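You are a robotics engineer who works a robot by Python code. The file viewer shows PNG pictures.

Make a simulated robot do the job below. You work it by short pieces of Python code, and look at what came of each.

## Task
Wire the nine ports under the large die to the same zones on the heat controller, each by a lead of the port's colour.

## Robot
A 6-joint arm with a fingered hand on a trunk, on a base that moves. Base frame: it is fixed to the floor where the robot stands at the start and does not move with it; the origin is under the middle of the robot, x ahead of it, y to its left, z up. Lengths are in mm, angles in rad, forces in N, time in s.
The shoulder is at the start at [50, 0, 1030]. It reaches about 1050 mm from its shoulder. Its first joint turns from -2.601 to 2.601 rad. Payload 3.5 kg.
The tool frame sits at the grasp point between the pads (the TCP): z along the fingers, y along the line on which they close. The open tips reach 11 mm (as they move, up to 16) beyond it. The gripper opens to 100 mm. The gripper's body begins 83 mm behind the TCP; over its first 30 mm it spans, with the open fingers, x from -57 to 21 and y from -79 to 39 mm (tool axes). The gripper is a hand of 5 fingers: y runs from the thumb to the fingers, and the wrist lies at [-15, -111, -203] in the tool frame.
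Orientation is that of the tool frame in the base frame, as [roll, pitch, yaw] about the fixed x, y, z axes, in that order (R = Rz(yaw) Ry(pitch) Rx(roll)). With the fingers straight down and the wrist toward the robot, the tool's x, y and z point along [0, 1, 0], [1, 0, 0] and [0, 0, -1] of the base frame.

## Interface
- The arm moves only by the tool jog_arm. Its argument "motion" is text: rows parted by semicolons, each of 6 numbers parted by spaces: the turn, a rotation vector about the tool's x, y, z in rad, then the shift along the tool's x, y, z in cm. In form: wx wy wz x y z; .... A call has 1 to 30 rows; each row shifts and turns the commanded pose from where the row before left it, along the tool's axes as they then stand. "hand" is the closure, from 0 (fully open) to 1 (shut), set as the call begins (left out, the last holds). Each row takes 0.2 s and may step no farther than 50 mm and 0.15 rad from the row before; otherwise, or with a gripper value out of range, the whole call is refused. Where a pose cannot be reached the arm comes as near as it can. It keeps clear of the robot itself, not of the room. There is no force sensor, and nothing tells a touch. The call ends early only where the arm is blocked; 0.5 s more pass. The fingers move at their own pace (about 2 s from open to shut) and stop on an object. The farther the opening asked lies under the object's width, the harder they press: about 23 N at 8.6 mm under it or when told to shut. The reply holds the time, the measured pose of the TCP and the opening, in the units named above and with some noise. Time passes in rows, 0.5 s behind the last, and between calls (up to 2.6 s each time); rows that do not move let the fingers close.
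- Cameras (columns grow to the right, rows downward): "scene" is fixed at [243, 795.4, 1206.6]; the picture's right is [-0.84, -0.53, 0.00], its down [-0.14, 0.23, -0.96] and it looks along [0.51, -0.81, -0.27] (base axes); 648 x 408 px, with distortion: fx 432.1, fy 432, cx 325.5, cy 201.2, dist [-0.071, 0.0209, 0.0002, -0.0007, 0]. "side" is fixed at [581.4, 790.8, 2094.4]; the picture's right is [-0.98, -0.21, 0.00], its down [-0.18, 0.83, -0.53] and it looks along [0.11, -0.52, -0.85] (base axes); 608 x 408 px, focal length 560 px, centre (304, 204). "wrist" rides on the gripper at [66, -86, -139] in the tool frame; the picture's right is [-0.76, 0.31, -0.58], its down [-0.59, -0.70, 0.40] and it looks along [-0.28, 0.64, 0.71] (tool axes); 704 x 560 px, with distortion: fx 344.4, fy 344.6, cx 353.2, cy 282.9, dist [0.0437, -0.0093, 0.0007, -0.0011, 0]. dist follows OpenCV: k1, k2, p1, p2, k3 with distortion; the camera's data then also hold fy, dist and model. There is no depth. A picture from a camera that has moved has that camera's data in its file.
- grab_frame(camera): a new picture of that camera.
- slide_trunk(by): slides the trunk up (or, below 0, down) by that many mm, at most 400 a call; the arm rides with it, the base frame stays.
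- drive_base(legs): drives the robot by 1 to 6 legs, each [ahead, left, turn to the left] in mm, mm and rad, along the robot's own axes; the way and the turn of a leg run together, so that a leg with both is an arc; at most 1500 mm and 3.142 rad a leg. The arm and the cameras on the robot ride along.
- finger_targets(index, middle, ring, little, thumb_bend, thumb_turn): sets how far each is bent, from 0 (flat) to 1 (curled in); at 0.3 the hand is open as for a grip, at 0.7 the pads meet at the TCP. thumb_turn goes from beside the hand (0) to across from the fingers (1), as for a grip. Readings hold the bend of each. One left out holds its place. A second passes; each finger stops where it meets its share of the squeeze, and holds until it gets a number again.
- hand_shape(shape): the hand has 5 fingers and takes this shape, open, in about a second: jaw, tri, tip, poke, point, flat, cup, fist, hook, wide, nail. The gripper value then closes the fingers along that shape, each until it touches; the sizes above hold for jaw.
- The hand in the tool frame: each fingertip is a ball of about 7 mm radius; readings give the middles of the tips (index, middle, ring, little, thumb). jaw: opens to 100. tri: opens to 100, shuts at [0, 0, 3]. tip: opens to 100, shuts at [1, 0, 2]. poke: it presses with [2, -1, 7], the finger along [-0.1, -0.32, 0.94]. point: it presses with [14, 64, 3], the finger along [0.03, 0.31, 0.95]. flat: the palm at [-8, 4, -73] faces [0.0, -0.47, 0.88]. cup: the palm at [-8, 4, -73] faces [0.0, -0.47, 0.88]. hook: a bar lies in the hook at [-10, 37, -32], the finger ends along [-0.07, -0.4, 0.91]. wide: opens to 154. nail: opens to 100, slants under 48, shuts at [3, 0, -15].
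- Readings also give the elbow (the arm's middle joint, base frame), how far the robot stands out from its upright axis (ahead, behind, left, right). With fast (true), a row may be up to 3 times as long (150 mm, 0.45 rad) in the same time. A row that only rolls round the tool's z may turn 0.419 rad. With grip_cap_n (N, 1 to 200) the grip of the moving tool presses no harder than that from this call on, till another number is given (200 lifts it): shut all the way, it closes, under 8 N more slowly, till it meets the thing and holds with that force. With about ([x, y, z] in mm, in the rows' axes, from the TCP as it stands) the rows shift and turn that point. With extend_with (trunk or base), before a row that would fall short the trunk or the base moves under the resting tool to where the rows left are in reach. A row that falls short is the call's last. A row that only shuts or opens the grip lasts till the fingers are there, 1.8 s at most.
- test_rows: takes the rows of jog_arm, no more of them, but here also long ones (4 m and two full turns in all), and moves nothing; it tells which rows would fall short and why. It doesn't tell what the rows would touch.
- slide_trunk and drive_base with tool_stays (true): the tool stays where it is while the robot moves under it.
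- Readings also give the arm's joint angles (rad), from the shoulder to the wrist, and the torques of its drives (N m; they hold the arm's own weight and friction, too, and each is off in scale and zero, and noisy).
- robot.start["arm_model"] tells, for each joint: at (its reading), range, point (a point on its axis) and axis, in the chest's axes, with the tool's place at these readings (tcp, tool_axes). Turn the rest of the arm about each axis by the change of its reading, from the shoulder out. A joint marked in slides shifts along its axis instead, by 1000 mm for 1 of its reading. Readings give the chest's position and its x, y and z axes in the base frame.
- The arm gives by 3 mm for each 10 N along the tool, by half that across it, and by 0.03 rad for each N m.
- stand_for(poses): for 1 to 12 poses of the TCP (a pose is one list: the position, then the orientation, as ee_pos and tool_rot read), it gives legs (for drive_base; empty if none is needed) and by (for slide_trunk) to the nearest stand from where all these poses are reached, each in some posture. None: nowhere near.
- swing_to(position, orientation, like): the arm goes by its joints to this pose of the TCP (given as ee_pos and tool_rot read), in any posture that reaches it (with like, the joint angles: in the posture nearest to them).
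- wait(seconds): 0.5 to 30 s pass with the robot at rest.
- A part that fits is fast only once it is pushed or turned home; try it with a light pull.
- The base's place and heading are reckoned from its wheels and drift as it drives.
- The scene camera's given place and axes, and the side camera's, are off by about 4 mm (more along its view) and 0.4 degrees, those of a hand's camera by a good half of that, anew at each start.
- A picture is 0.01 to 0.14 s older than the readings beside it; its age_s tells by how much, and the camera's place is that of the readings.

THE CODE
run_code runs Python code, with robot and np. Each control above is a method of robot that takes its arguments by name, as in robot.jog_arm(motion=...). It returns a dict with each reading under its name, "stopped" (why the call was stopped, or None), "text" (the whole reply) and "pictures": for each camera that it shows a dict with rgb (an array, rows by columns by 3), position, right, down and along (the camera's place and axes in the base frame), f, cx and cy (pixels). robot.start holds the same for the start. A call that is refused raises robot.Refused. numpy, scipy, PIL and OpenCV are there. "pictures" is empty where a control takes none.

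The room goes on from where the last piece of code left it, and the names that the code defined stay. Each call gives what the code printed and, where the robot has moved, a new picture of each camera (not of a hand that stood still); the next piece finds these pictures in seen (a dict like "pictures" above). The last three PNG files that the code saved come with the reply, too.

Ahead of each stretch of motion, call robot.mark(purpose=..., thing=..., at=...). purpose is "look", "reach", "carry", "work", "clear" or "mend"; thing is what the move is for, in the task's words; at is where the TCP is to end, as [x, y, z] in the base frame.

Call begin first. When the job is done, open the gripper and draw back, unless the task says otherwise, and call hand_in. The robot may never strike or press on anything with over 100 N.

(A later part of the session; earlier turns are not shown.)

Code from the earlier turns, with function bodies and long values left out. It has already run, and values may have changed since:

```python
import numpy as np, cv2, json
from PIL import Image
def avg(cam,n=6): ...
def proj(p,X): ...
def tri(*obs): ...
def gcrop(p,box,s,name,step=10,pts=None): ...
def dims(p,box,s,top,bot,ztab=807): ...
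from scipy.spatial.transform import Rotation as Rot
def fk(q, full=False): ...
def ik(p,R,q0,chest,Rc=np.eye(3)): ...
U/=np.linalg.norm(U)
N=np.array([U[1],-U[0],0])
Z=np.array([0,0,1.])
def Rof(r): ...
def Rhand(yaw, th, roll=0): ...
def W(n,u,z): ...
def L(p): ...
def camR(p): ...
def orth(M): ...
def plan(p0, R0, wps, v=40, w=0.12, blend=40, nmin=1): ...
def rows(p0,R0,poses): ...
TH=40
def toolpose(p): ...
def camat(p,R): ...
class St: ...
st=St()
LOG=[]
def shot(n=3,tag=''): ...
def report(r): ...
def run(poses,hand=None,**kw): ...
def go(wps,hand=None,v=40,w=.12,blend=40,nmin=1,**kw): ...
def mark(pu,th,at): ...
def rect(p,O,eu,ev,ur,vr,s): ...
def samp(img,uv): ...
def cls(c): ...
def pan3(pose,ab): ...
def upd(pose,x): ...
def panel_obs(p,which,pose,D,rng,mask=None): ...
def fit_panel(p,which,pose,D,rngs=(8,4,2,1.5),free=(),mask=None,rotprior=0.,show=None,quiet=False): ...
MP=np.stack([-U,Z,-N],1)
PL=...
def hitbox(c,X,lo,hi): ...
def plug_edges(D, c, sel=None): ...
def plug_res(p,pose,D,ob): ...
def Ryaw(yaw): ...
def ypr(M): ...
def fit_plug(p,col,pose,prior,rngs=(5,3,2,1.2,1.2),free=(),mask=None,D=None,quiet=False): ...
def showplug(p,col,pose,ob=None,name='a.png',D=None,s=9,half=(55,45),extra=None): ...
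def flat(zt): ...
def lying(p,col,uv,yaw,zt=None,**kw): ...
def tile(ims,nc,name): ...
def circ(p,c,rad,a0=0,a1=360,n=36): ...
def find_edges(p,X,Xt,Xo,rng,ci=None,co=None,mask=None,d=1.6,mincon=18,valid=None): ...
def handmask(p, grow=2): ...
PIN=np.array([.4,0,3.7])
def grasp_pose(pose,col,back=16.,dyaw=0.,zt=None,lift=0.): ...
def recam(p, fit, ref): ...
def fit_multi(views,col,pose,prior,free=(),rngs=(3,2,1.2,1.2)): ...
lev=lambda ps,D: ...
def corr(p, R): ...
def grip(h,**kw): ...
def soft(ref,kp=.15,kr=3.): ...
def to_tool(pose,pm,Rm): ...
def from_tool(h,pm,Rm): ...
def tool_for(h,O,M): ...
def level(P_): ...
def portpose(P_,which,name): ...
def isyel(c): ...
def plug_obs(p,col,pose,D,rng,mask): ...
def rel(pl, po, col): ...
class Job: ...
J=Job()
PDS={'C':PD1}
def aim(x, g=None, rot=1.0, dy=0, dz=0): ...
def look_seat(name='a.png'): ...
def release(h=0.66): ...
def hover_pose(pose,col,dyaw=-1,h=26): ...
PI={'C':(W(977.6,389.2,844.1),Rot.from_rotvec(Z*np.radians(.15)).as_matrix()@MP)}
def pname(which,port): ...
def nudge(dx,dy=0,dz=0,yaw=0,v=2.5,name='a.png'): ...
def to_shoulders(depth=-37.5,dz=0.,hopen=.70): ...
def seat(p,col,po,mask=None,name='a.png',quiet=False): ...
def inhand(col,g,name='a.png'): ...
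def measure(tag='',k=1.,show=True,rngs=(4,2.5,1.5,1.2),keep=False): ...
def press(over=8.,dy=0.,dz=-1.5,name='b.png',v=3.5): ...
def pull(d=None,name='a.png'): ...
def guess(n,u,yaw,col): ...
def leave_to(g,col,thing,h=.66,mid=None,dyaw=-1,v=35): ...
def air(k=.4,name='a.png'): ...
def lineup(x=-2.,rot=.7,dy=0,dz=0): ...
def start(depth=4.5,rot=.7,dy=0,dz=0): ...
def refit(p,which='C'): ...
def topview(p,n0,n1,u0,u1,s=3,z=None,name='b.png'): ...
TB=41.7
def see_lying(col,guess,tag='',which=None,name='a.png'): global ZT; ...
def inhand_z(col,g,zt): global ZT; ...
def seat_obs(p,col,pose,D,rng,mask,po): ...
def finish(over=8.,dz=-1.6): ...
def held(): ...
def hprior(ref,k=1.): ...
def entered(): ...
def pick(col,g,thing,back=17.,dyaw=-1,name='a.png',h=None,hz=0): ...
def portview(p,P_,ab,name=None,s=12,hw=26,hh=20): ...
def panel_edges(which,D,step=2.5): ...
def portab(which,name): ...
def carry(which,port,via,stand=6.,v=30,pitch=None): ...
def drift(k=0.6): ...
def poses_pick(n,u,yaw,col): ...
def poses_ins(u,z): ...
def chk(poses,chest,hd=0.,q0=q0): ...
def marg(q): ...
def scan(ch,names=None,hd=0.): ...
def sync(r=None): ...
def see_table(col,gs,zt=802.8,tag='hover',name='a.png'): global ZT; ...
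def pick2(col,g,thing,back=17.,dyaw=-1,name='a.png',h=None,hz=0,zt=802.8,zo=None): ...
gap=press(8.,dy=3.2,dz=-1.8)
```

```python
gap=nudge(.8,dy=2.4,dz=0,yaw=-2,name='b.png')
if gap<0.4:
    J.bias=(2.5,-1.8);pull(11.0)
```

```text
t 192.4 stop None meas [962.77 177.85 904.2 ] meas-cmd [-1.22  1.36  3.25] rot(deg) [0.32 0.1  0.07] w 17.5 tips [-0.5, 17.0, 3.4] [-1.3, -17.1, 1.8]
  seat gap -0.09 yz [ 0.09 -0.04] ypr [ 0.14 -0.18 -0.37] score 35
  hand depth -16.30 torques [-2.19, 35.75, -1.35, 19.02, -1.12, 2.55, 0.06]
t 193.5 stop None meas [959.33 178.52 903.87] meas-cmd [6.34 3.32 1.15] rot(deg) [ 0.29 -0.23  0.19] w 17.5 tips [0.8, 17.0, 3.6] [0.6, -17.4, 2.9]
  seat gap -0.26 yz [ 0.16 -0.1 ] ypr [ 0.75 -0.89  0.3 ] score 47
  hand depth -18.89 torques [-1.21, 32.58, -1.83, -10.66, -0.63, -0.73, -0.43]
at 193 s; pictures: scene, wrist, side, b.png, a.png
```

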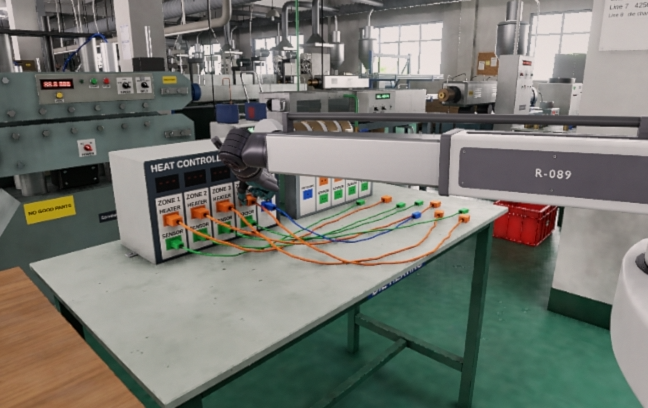

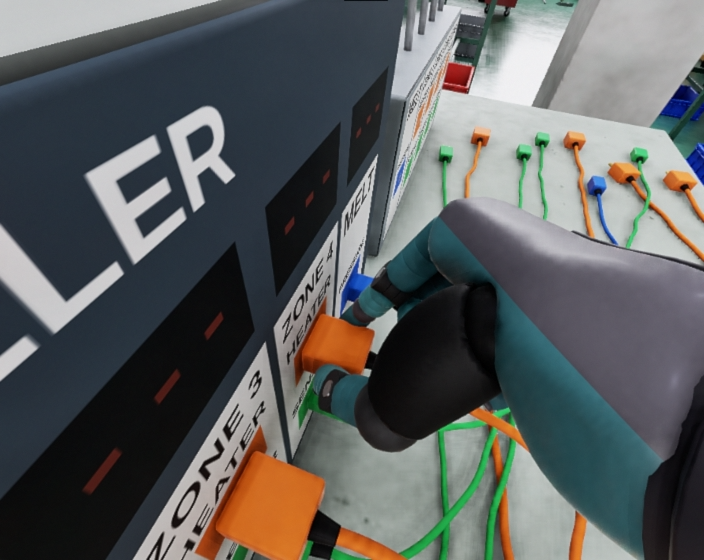

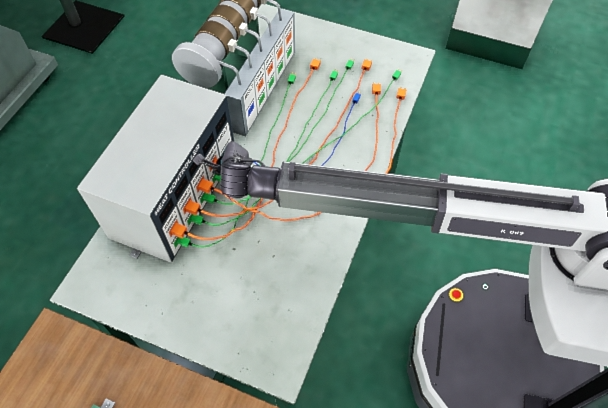

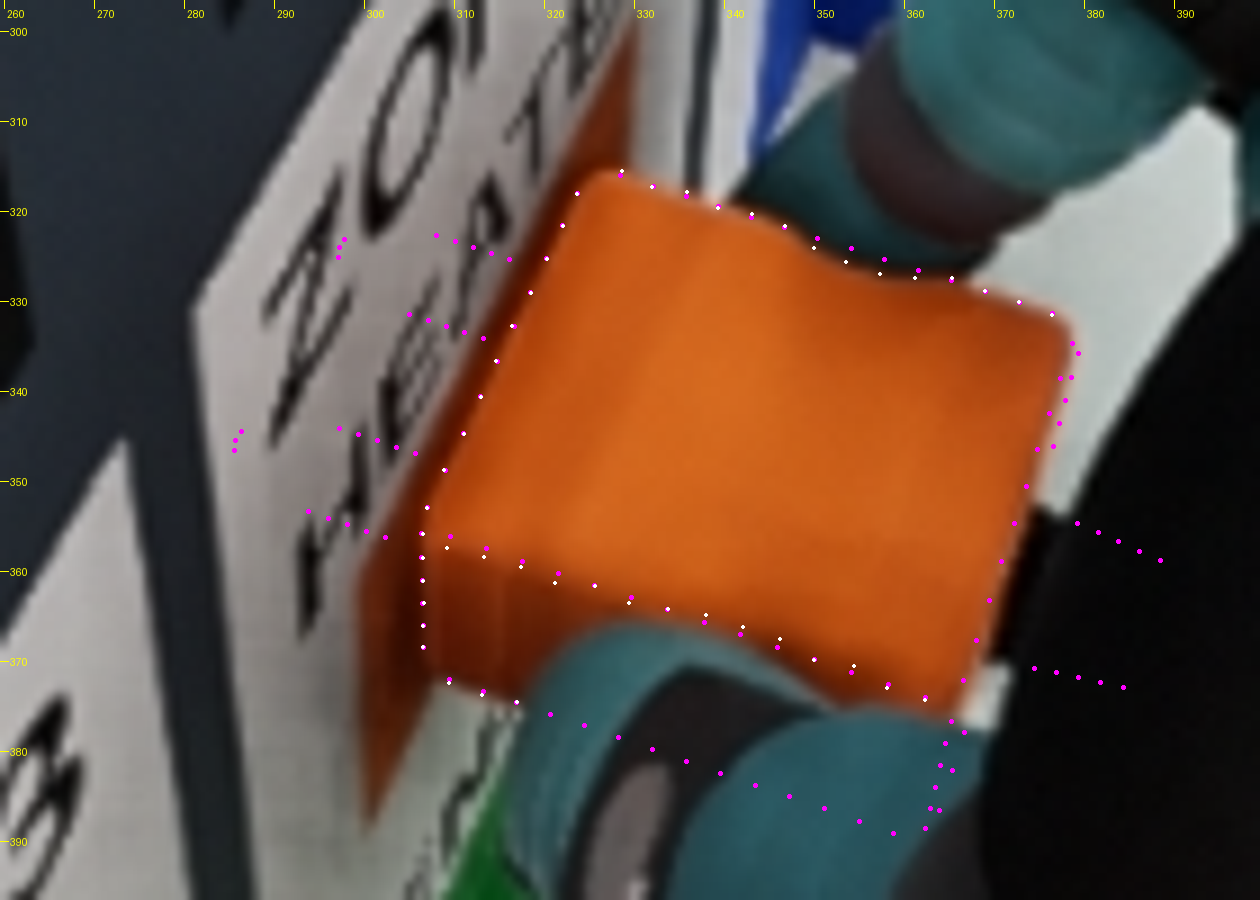

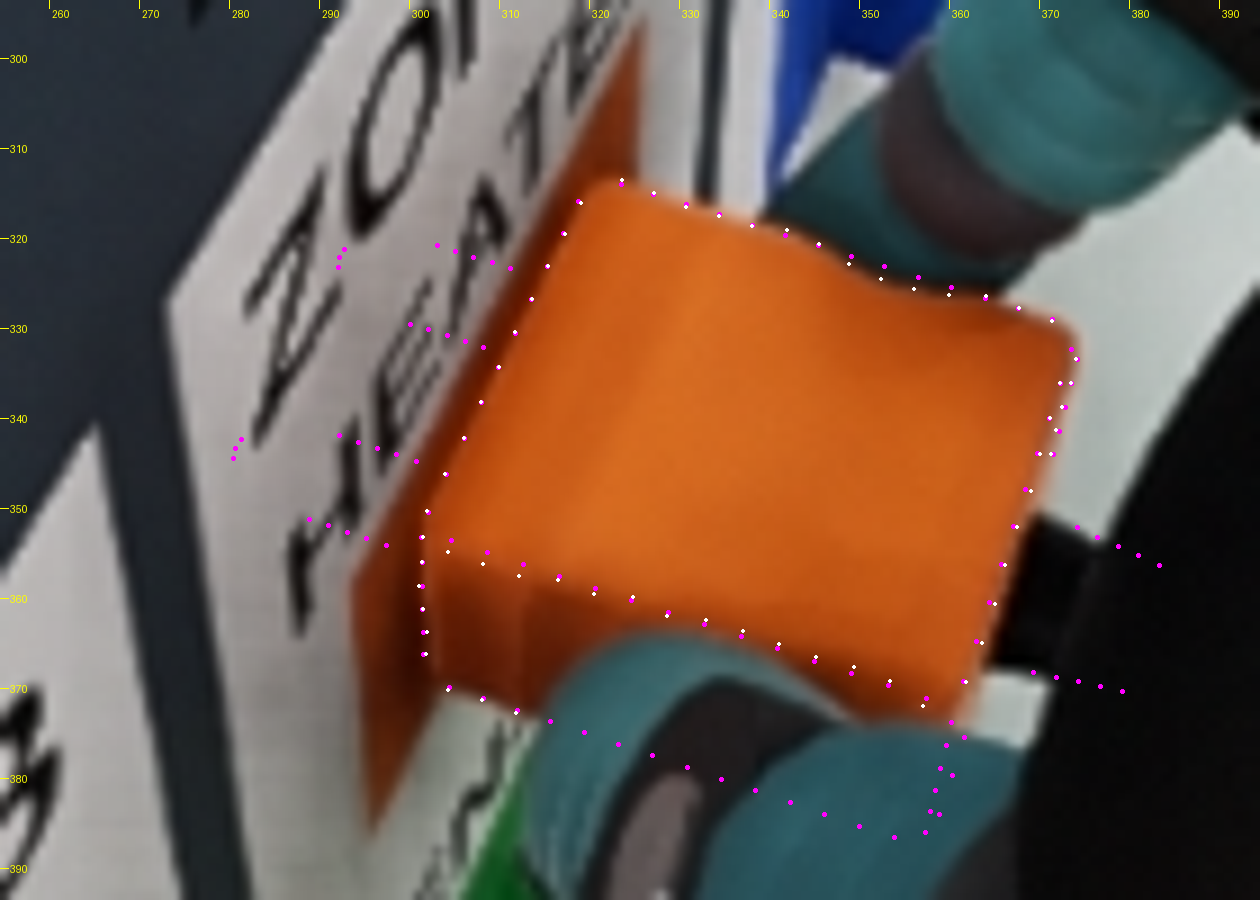

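```python
pa=[p for p in LOG if p['tag']=='afterdrive'][-1]
PDS['D']=dict(PDS['C']);
P0=(W(975,-48,845),MP)
I=rect(pa,W(975,20,1000),-U,-Z,(0,420),(0,210),3);Image.fromarray(I).save('a.png')
ps=avg('side');topview(ps,540,1000,-480,140,s=2,z=802.8,name='b.png')
```

```text
at 193 s; pictures: a.png, b.png
```

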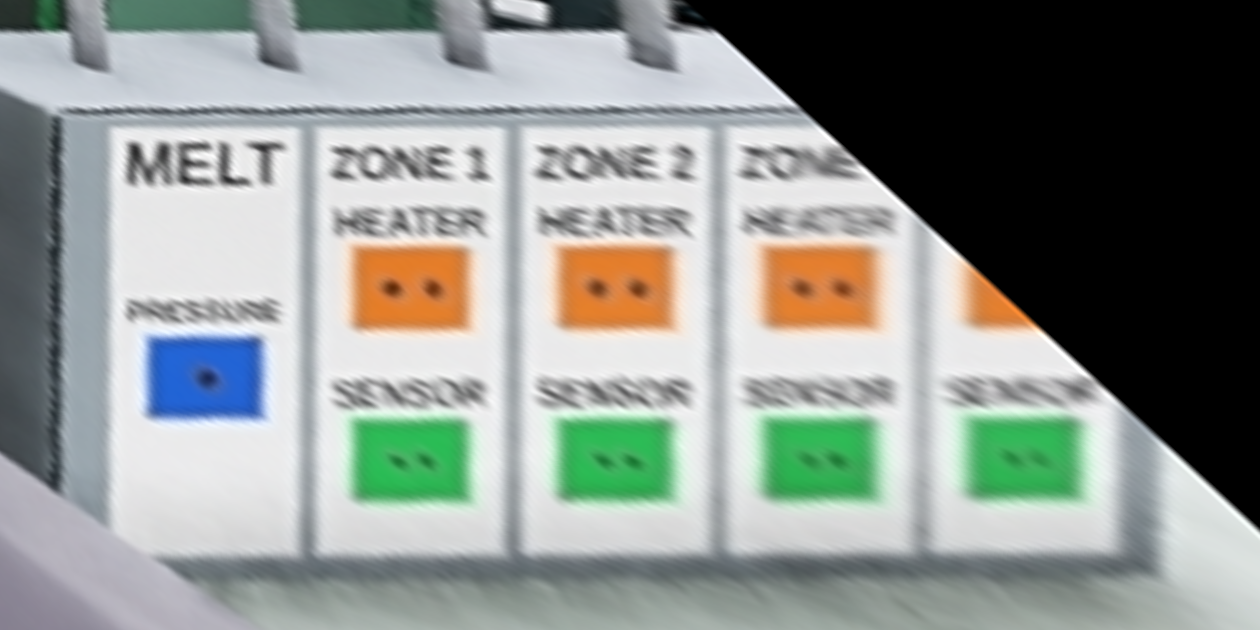

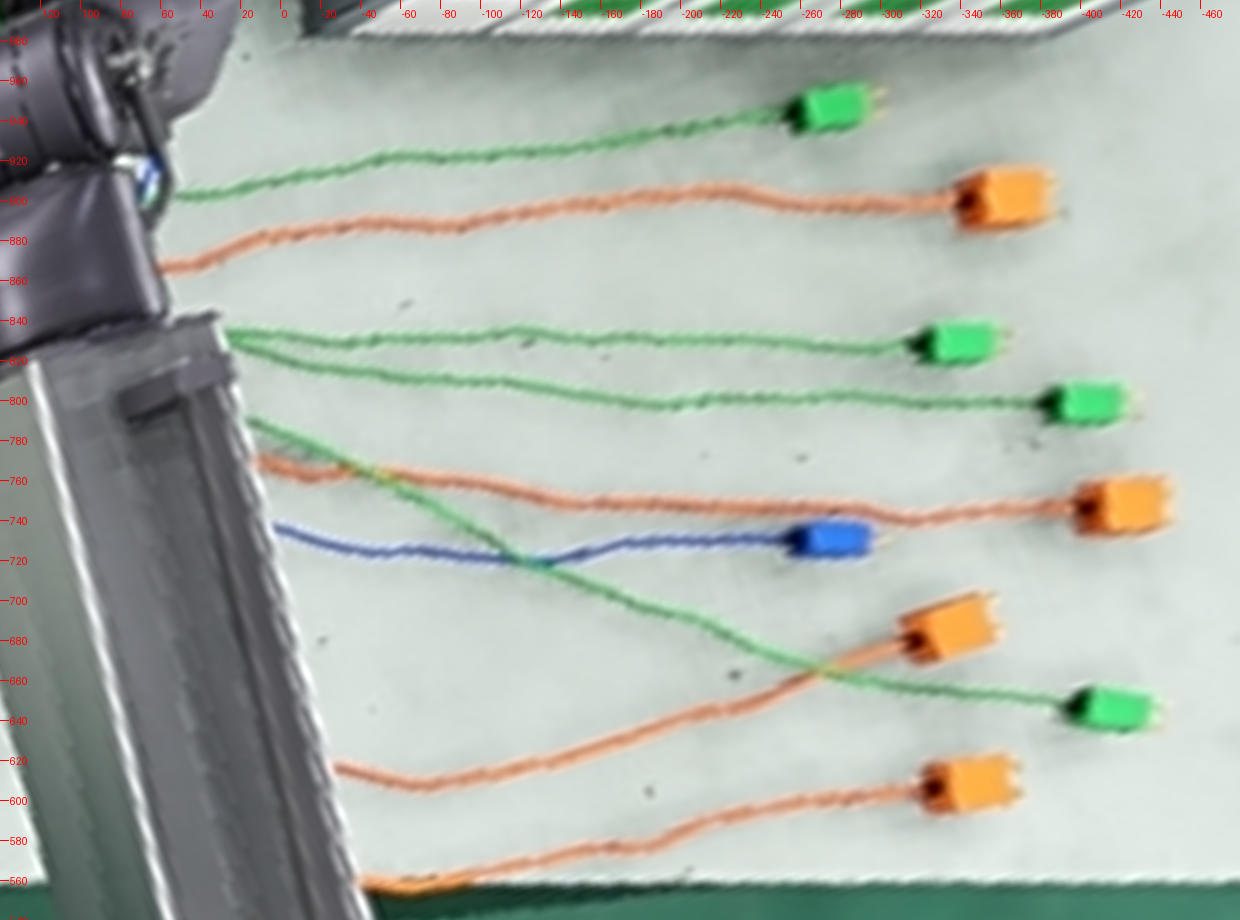

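```python
m=handmask(pa)
PD_,D_=fit_panel(pa,'D',(W(975,-48,846),MP),PDS['D'],rngs=(5,3,2,1.5),mask=m,rotprior=30,show='a.png')
PD2,D2=fit_panel(pa,'D',PD_,PDS['D'],rngs=(2,1.5,1.5),mask=m,rotprior=30,free=('hb','c0','c1','cw'));print(D2)
PD3,_=fit_panel(J.img,'D',(W(977,-48,845),MP),PDS['D'],rngs=(5,3,2,1.5),mask=handmask(J.img),rotprior=100)
# plugs in the present wrist picture
for nm,n,u,y,c in [('g1',945,-272,-82,'g'),('o1',899,-356,-88,'o'),('g2',827,-333,-89,'g'),('g3',798,-398,-90,'g'),('o2',746,-416,-89,'o')]:
    print(nm,end=' ');gg,_,ob=fit_plug(J.img,c,guess(n,u,y,c),flat(802.8),mask=handmask(J.img),rngs=(4,3,2,1.2))
gcrop(J.img,(400,100,704,260),4,'b.png',step=20)
```

```text
panel D n 1056 mad 0.14 O [977.46 -52.15 843.71] rot [0.18 0.06 0.33]
panel D n 1058 mad 0.14 O [977.76 -52.42 843.36] rot [0.1  0.01 0.25]
{'pw': np.float64(19.821428455300683), 'ph': np.float64(13.88711916531686), 'hb': np.float64(58.11341490940981), 'cw': np.float64(31.504279856270742), 'c0': np.float64(-32.22564586380317), 'c1': np.float64(112.32428222910674), 'dw': np.float64(28.070239630669295), 'd0': np.float64(123.58040936865034), 'd1': np.float64(157.82456969568906)}
panel D n 624 mad 0.30 O [979.18 -47.63 845.29] rot [-0.05 -0.31  0.15]
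g1 plug g n 75 mad 0.17 front [ 944.78 -272.56  808.45] ypr [-83.92   0.    -0.  ]
o1 plug o n 66 mad 0.12 front [ 897.26 -355.7   811.  ] ypr [-91.48   0.    -0.  ]
g2 plug g n 85 mad 0.15 front [ 827.83 -336.31  808.45] ypr [-89.56  -0.     0.  ]
g3 plug g n 83 mad 0.12 front [ 797.19 -398.96  808.45] ypr [-92.46   0.    -0.  ]
o2 plug o n 82 mad 0.09 front [ 746.74 -413.92  811.  ] ypr [-91.12   0.     0.  ]
at 193 s; pictures: a.png, b.png
```

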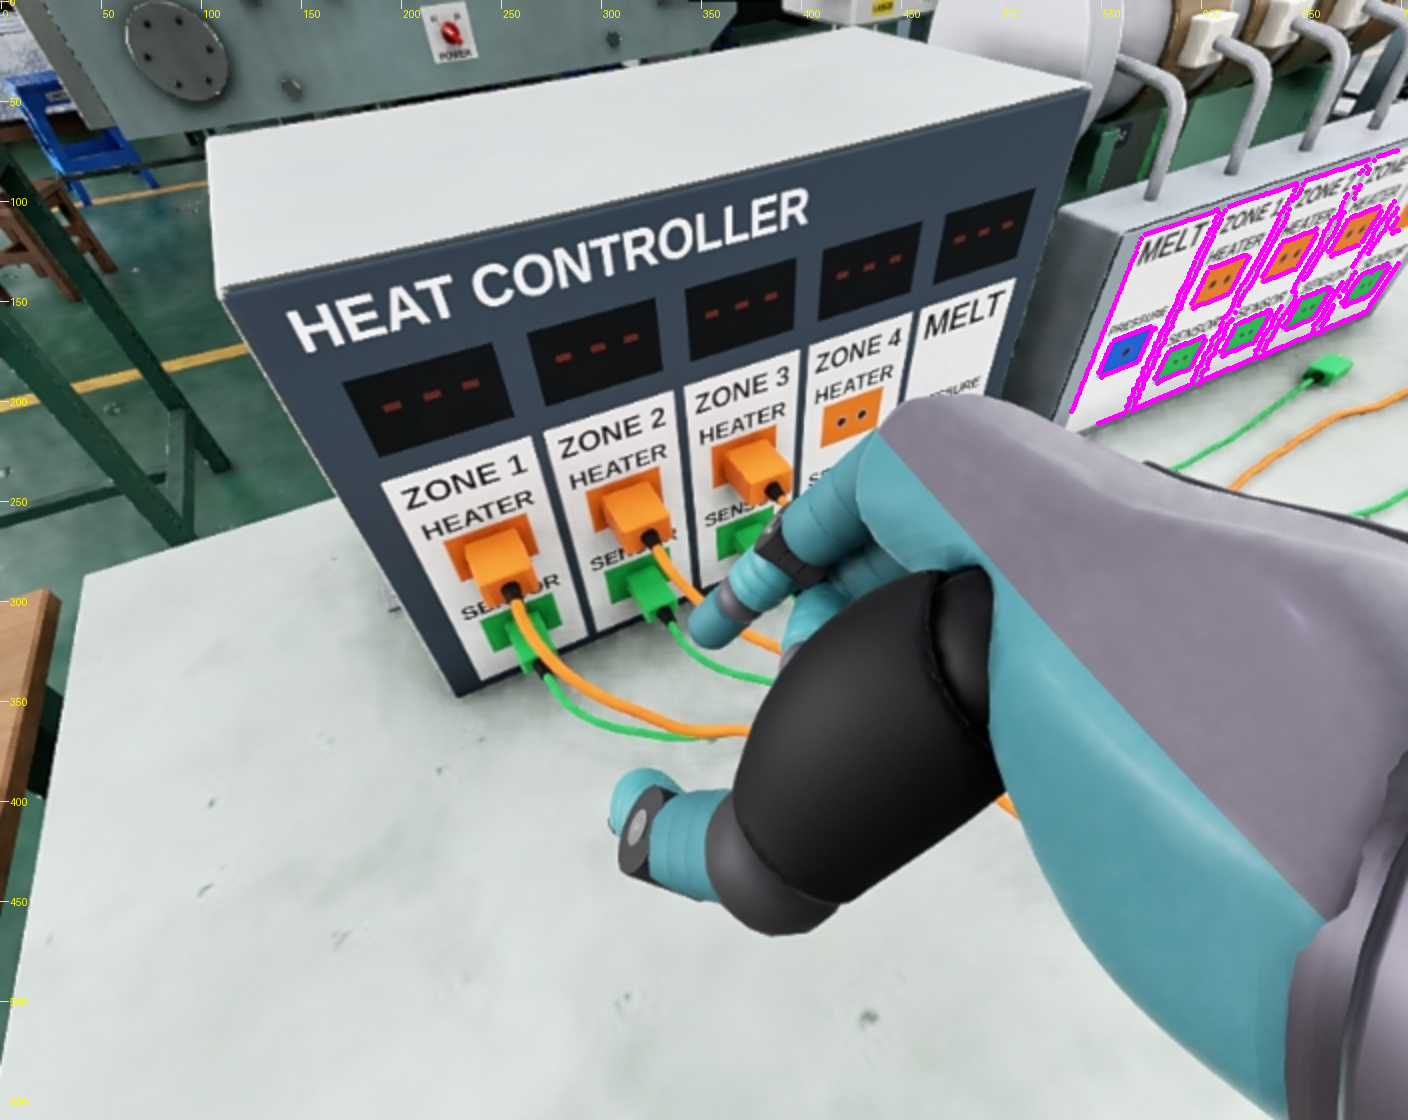

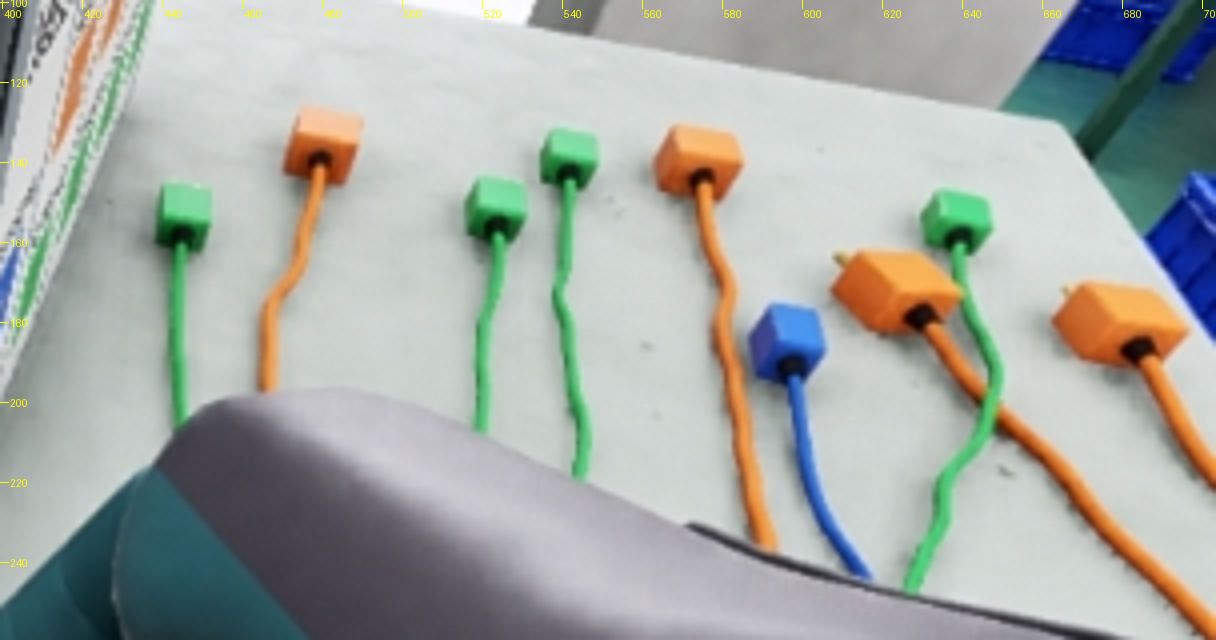

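```python
PI['D']=(W(978,-50,844.5),Rot.from_euler('z',np.radians(.3)).as_matrix()@MP);J.P['D']=PI['D'];PDS['D']=dict(PDS['C'],cw=31.8)
release(.62);mark('reach','right plug of the zone 1 sensor lead',W(940,-265,840))
a=st.p-27*N+32*Z
go([(a,st.R),(W(860,-40,975),Rhand(-8,TH))],v=38,w=.13,blend=25)
OFFm=st.pm-st.p;ROFF=st.Rm@st.R.T
c=np.array(st.r['chest position']);d=W(188,138,0)-c
r=robot.drive_base(legs=[[round(float(d[0])),round(float(d[1])),0]],tool_stays=True);print(r['stopped'],r['robot x, y, heading'])
r=robot.slide_trunk(by=-50);print(r['text']);sync(r)
p=shot(3,'afterdrive2');m=handmask(p)
P_,_=fit_panel(p,'D',PI['D'],PDS['D'],rngs=(8,4,2,1.5),mask=m,rotprior=30,show='a.png')
```

```text
t 195.0 stop None meas [957.21 178.72 904.73] meas-cmd [4.22 3.53 2.01] rot(deg) [ 0.41 -0.15  0.26] w 37.8 tips [-0.6, 26.7, 3.6] [0.0, -27.8, 2.2]
t 197.9 stop None meas [864.09 -41.12 973.39] meas-cmd [ 4.09 -1.12 -1.61] rot(deg) [ 0.36 -0.13  0.32] w 37.5 tips [-0.1, 26.2, 4.1] [0.1, -26.5, 2.9]
None [213.9, 102.0, -0.006]
time_s: 203.3
ee_pos: [844.2, -193.0, 923.1]
tool_rot: [-3.129, -0.703, -0.324]
width: 37.5
shape: tip
bend: [0.53, 0.91, 0.93, 0.96, 0.55, 1.0]
fingertips: [[-0.1, 26.2, 4.1], [-8.2, -12.1, -33.0], [-24.0, -16.5, -41.3], [-33.9, -16.6, -49.2], [0.1, -26.5, 2.9]]
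joint angles: [0.286, 1.623, 0.0, 0.024, -0.759, -1.084, 2.016]
joint torques: [-0.05, 21.01, -1.79, -0.59, -0.87, 0.02, -0.28]
elbow: [645.7, -13.2, 1063.6]
trunk travel left (down, up): [-536.0, 174.0]
robot x, y, heading: [213.8, 102.0, -0.006]
stands out: [659.0, 323.0, 310.0, 326.0]
chest position: [210.8, 102.4, 1042.5]
chest axes: [[1.0, -0.0055, 0.0008], [0.0055, 1.0, -0.0003], [-0.0008, 0.0003, 1.0]]
sync [866.13 -42.08 924.25] [  -8.1   -40.14 -179.53] [213.8, 102.0, -0.006]
panel D n 1289 mad 0.11 O [982.73 -51.74 844.7 ] rot [ 0.1  -0.15  0.35]
at 203 s; pictures: scene, wrist, side, a.png
```

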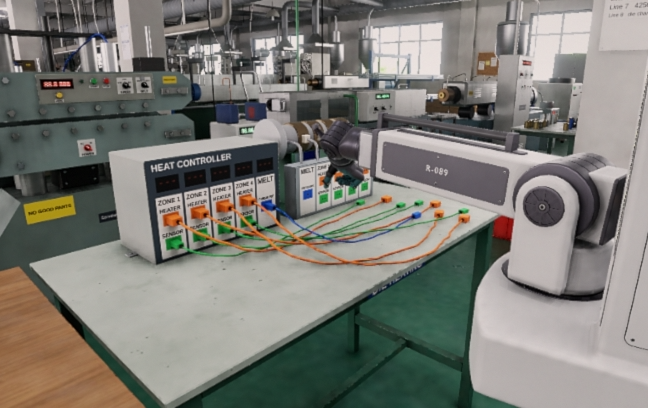

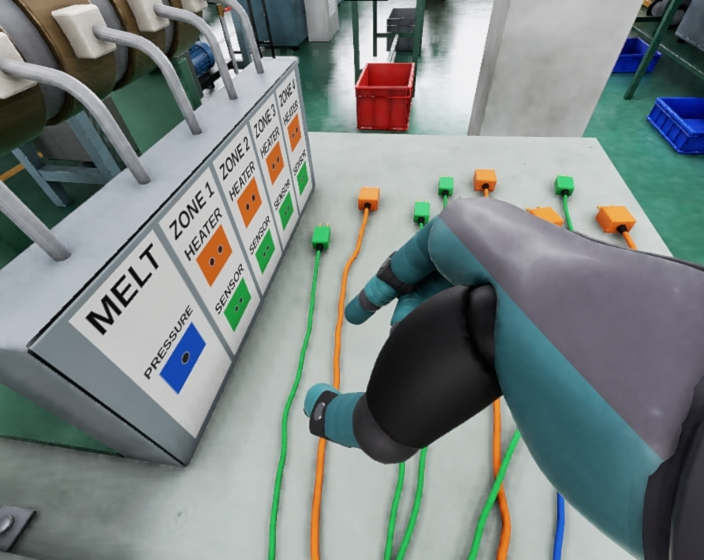

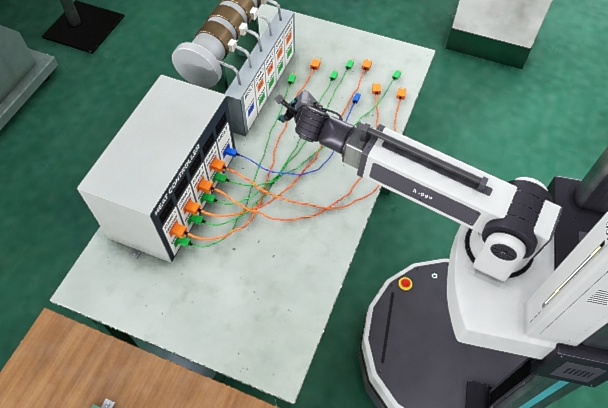

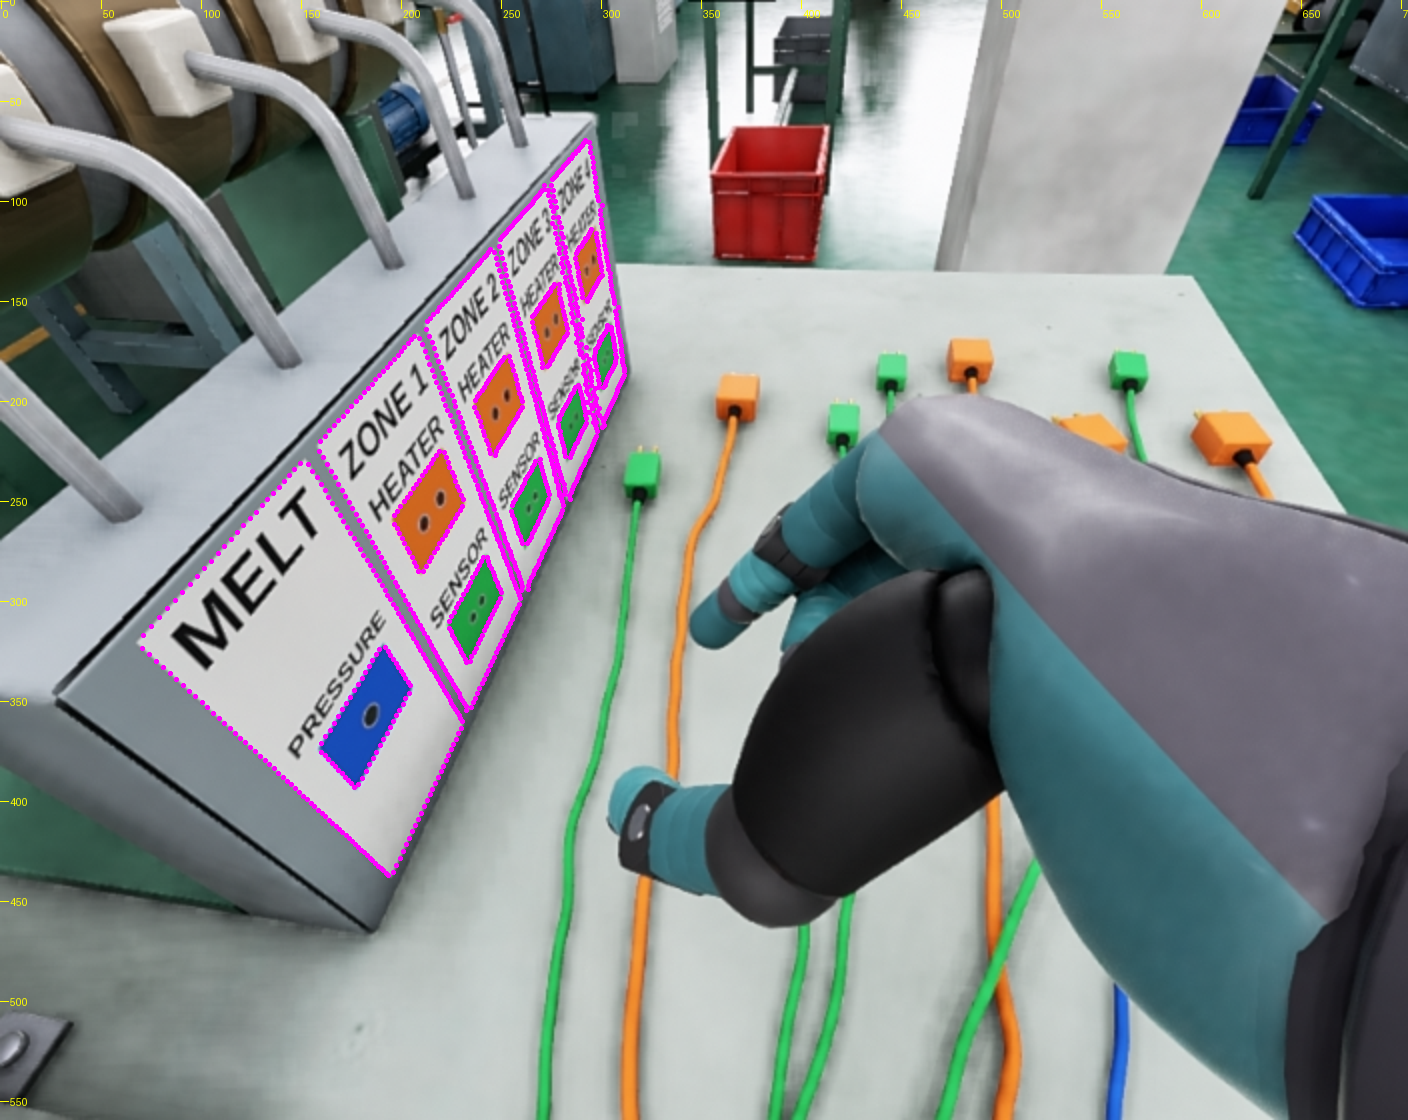

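```python
PI['D']=P_;J.P['D']=P_;J.which='D'
PD2,D2=fit_panel(p,'D',P_,PDS['D'],rngs=(2,1.5,1.5),mask=m,rotprior=10,free=('hb','c0','c1','cw','pw','ph'));print({k:round(float(v),2) for k,v in D2.items()})
Is=[portview(p,P_,portab('D',k),s=8) for k in('M','S1','H1')]
I=Image.new('RGB',(sum(i.width for i in Is),Is[0].height));x=0
for i in Is: I.paste(i,(x,0));x+=i.width
I.save('a.png')
ZT=P_[0][2]-TB;print(ZT);G={}
for nm,n,u,y,c in [('g1',950,-266,-83,'g'),('o1',903,-350,-90,'o'),('g2',832,-329,-89,'g'),('g3',803,-392,-91,'g'),('o2',751,-408,-90,'o'),('g4',650,-405,-93,'g'),('o4',612,-336,-84,'o')]:
    print(nm,end=' ');G[nm],_,ob=fit_plug(p,c,guess(n,u,y,c),flat(ZT),mask=m,rngs=(6,4,3,2,1.2))
topview(p,600,1000,-460,0,s=2,z=ZT,name='b.png')
```

```text
panel D n 1288 mad 0.06 O [982.99 -52.22 844.34] rot [ 0.1  -0.14  0.35]
{'pw': 19.81, 'ph': 13.92, 'hb': 58.07, 'cw': 32.18, 'c0': -32.24, 'c1': 112.25, 'dw': 28.07, 'd0': 123.58, 'd1': 157.82}
803.0039328475057
g1 plug g n 93 mad 0.13 front [ 948.98 -275.84  808.65] ypr [-82.35  -0.     0.  ]
o1 plug o n 86 mad 0.14 front [ 901.89 -359.79  811.2 ] ypr [-88.69   0.     0.  ]
g2 plug g n 53 mad 0.15 front [ 831.31 -340.36  808.65] ypr [-87.82  -0.     0.  ]
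g3 plug g n 78 mad 0.19 front [ 801.36 -403.74  808.65] ypr [-90.52  -0.    -0.  ]
o2 plug o n 84 mad 0.10 front [ 750.02 -419.04  811.2 ] ypr [-89.71   0.     0.  ]
g4 plug g n 90 mad 0.12 front [ 647.54 -417.26  808.65] ypr [-98.56  -0.    -0.  ]
o4 plug o n 88 mad 0.17 front [ 613.75 -344.27  811.2 ] ypr [-83.97   0.    -0.  ]
at 203 s; pictures: a.png, b.png
```

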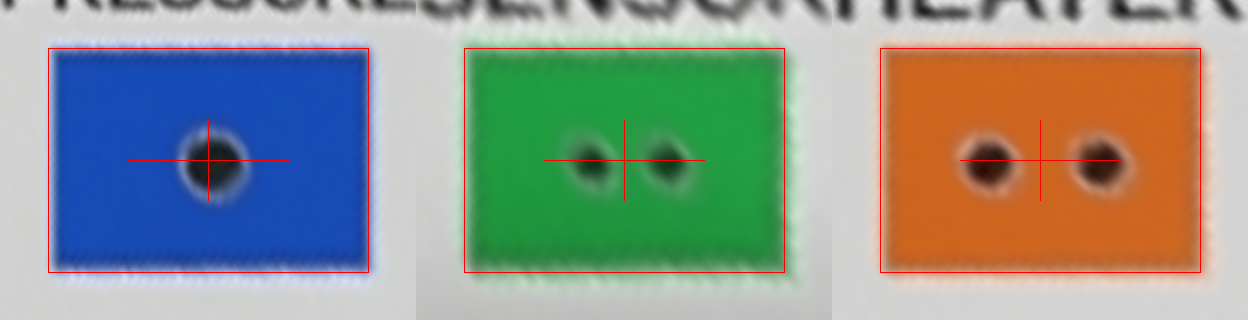

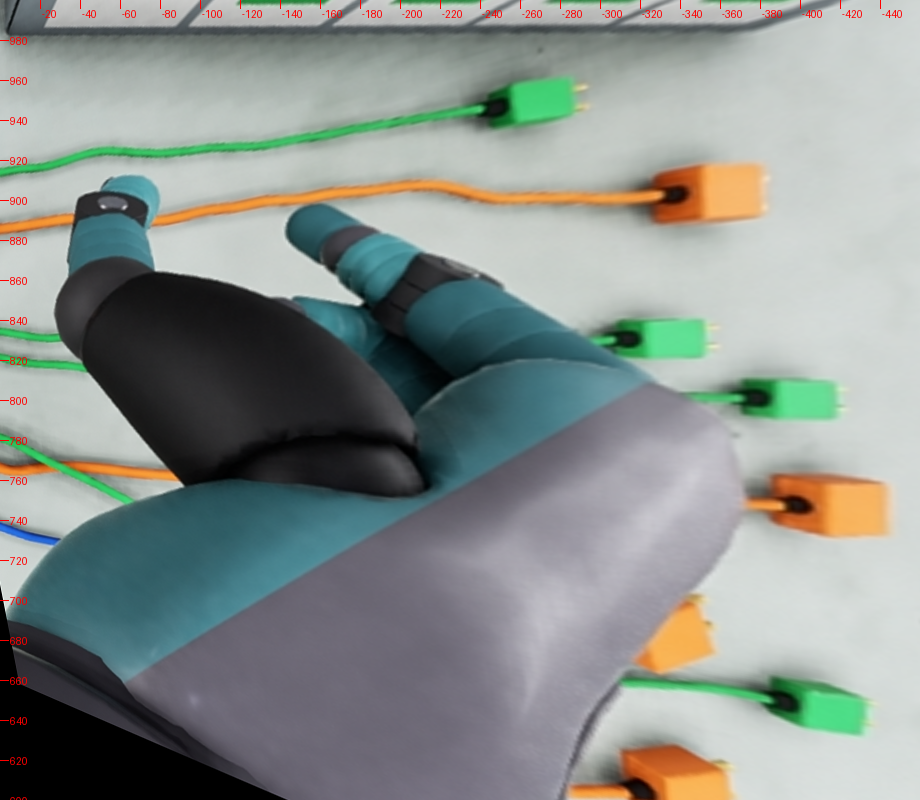

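```python
PDS['D']=dict(PDS['C']);PI['D']=PD2;J.P['D']=PD2
ps=avg('side');pc=avg('scene')
pts=np.array([[0,0,0],[66,-86,-139],[-15,-111,-203],[66+7,-86-16,-139-18]],float)@st.Rm.T+st.pm-5*N
I1=gcrop(ps,(255,70,355,160),8,None,pts=proj(ps,pts));I2=gcrop(pc,(295,105,395,195),8,None,pts=proj(pc,pts))
I=Image.new('RGB',(1600,720));I.paste(I1,(0,0));I.paste(I2,(800,0));I.save('a.png')
```

```text
at 203 s; pictures: a.png
```

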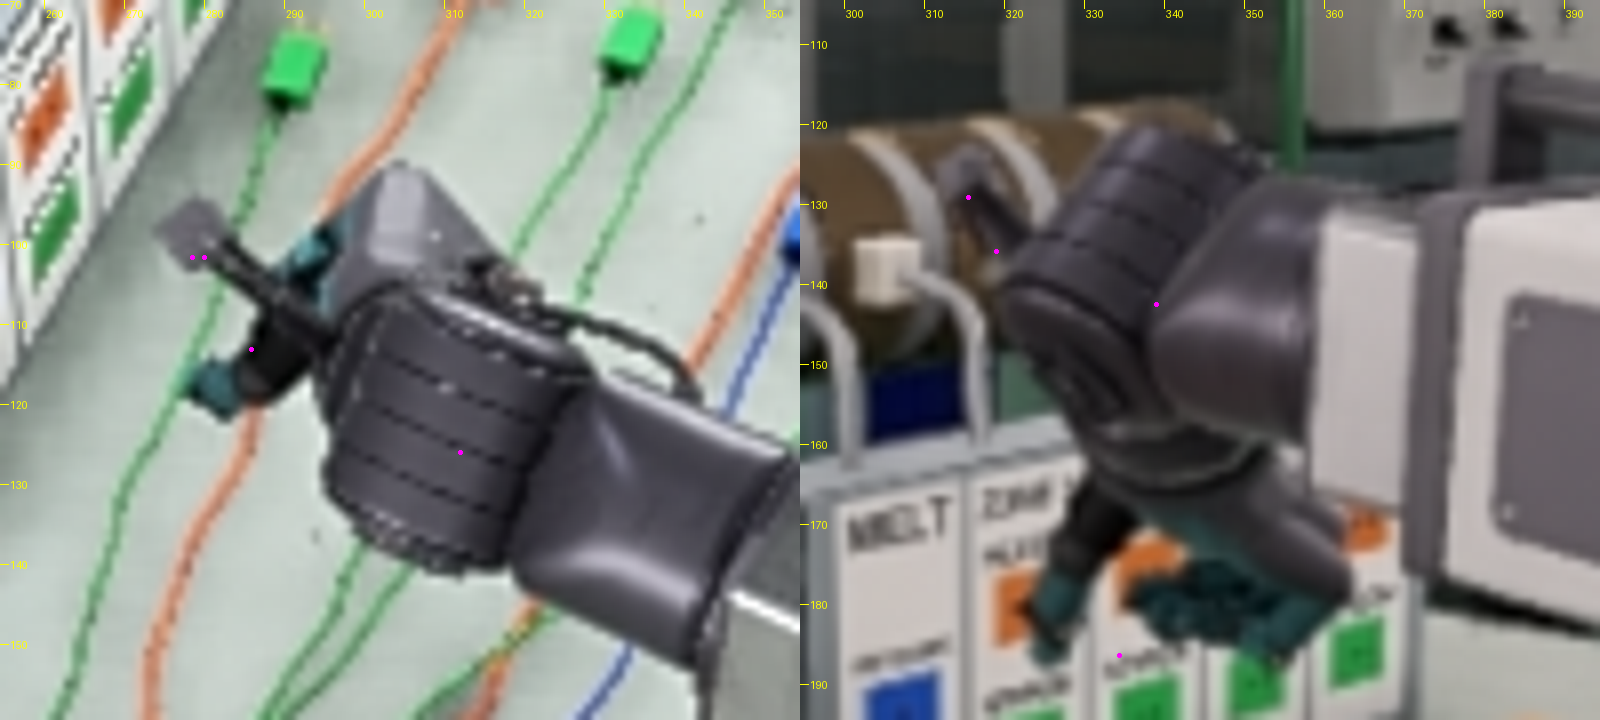

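```python
def centre(g,col): return g[0]-g[1][:,0]*PL[col]['L']/2
def at_plug(c,psi,z=7.0):
    R=Rhand(psi,TH);c=np.array(c);c[2]=ZT+z;return c-R@PIN,R
def clear_box(p,R,P_=None):
    P_=P_ or J.P['D'];nn=-P_[1][:,2]
    out={}
    for k,(c,r) in {'cam':((70,-94,-148),15),'wrist':((-15,-111,-203),58),'thumb':((0,-58,-35),14),'base':((0,-65,-70),24),'knuckle':((8,40,-55),14)}.items():
        out[k]=round(float(-(p+R@np.array(c,float)-P_[0])@nn-r),1)
    return out
cp,cR=at_plug(centre(G['g1'],'g'),-30);print(clear_box(cp,cR))
hp=cp+28*Z-8*N;J.col='g'
mark('reach','right plug of the zone 1 sensor lead',hp)
go([(hp+25*Z-18*N,cR),(hp-W(3,0,0),cR)],v=35,w=.13,blend=25,hand=.53)
g=see_lying('g',G['g1'],'hover',which='D')
```

```text
{'cam': 12.6, 'wrist': 47.7, 'thumb': 15.7, 'base': 21.5, 'knuckle': 70.9}
t 205.8 stop None meas [ 937.98 -258.81  837.36] meas-cmd [ 4.29  1.09 -3.22] rot(deg) [ 0.43 -0.2   0.11] w 45.2 tips [-0.7, 29.9, 4.7] [-0.2, -30.5, 3.0]
panel D n 684 mad 0.06 O [982.12 -52.99 843.82] rot [ 0.02 -0.18  0.28]
plug g n 70 mad 0.15 front [ 947.58 -276.99  807.6 ] ypr [-83.9  -0.   -0. ]
  table 801.95
at 206 s; pictures: scene, wrist, side, a.png
```

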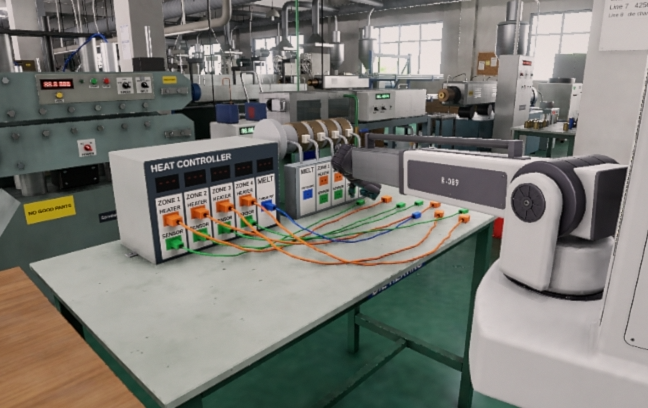

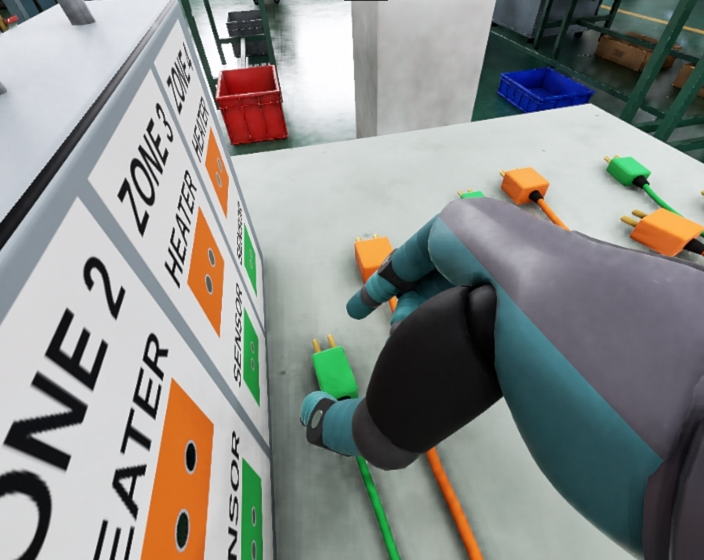

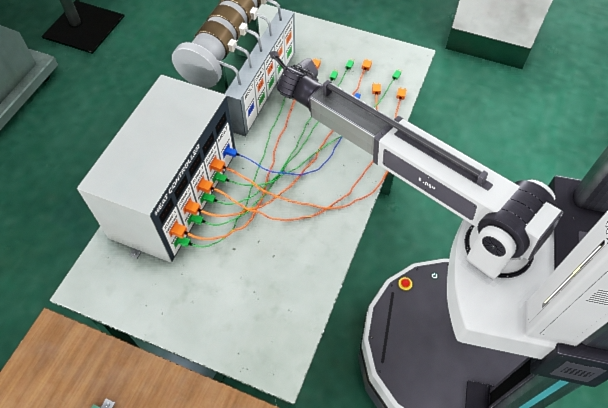

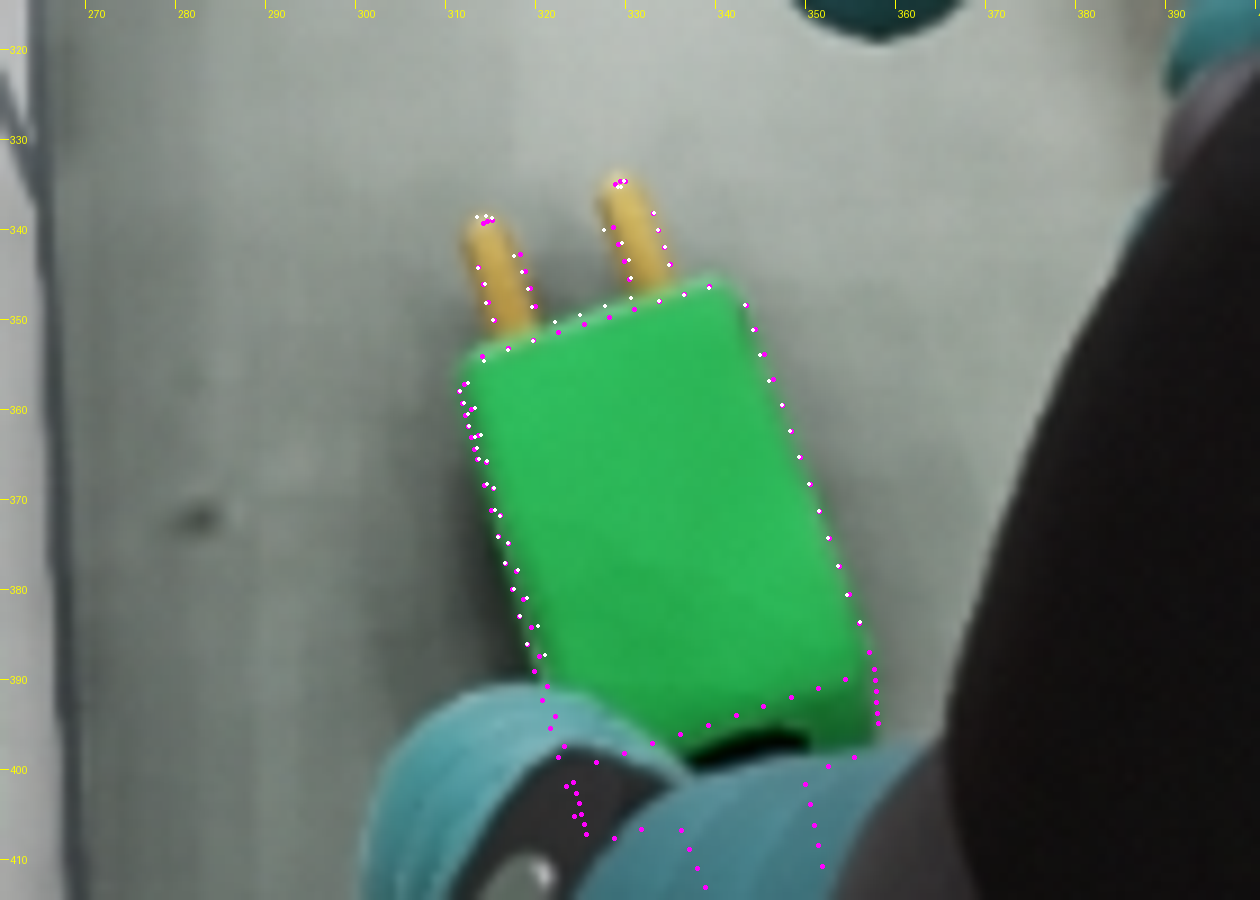

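```python
OFF=np.zeros(3)
def resync(): st.p,st.R=st.pm.copy(),st.Rm.copy()
resync()
cp,cR=at_plug(centre(g,'g'),-32,z=7.3);print(clear_box(cp,cR))
mark('reach','right plug of the zone 1 sensor lead',cp)
go([(cp+12*Z,cR),(cp,cR)],v=11,blend=8)
r=robot.jog_arm(motion=';'.join(['0 0 0 0 0 0']*4),hand=1.0,grip_cap_n=10);report(r)
g1_=inhand('g',g)
```

```text
{'cam': 8.9, 'wrist': 41.8, 'thumb': 13.5, 'base': 18.7, 'knuckle': 71.4}
t 207.0 stop None meas [ 944.7  -260.48  812.65] meas-cmd [0.96 0.44 0.82] rot(deg) [0.23 0.1  0.33] w 45.6 tips [-0.7, 29.9, 4.7] [1.3, -30.8, 3.1]
t 208.9 stop None meas [ 944.46 -260.77  812.24] meas-cmd [0.72 0.16 0.42] rot(deg) [0.24 0.16 0.29] w 17.0 tips [1.3, 13.4, 3.0] [1.1, -16.0, 2.3]
panel D n 601 mad 0.08 O [982.53 -51.41 845.06] rot [ 0.17 -0.11  0.32]
plug g n 4 mad 0.01 front [ 957.43 -278.22  808.28] ypr [-56.06  -0.     0.  ]
  table 802.63
  plug centre in tool [1.8  1.44 6.65] yaw in hand -24.4
  free fit vs flat [12.52 -0.83  0.27] [-0.65 -1.58  2.86]
at 209 s; pictures: scene, wrist, side, a.png
```

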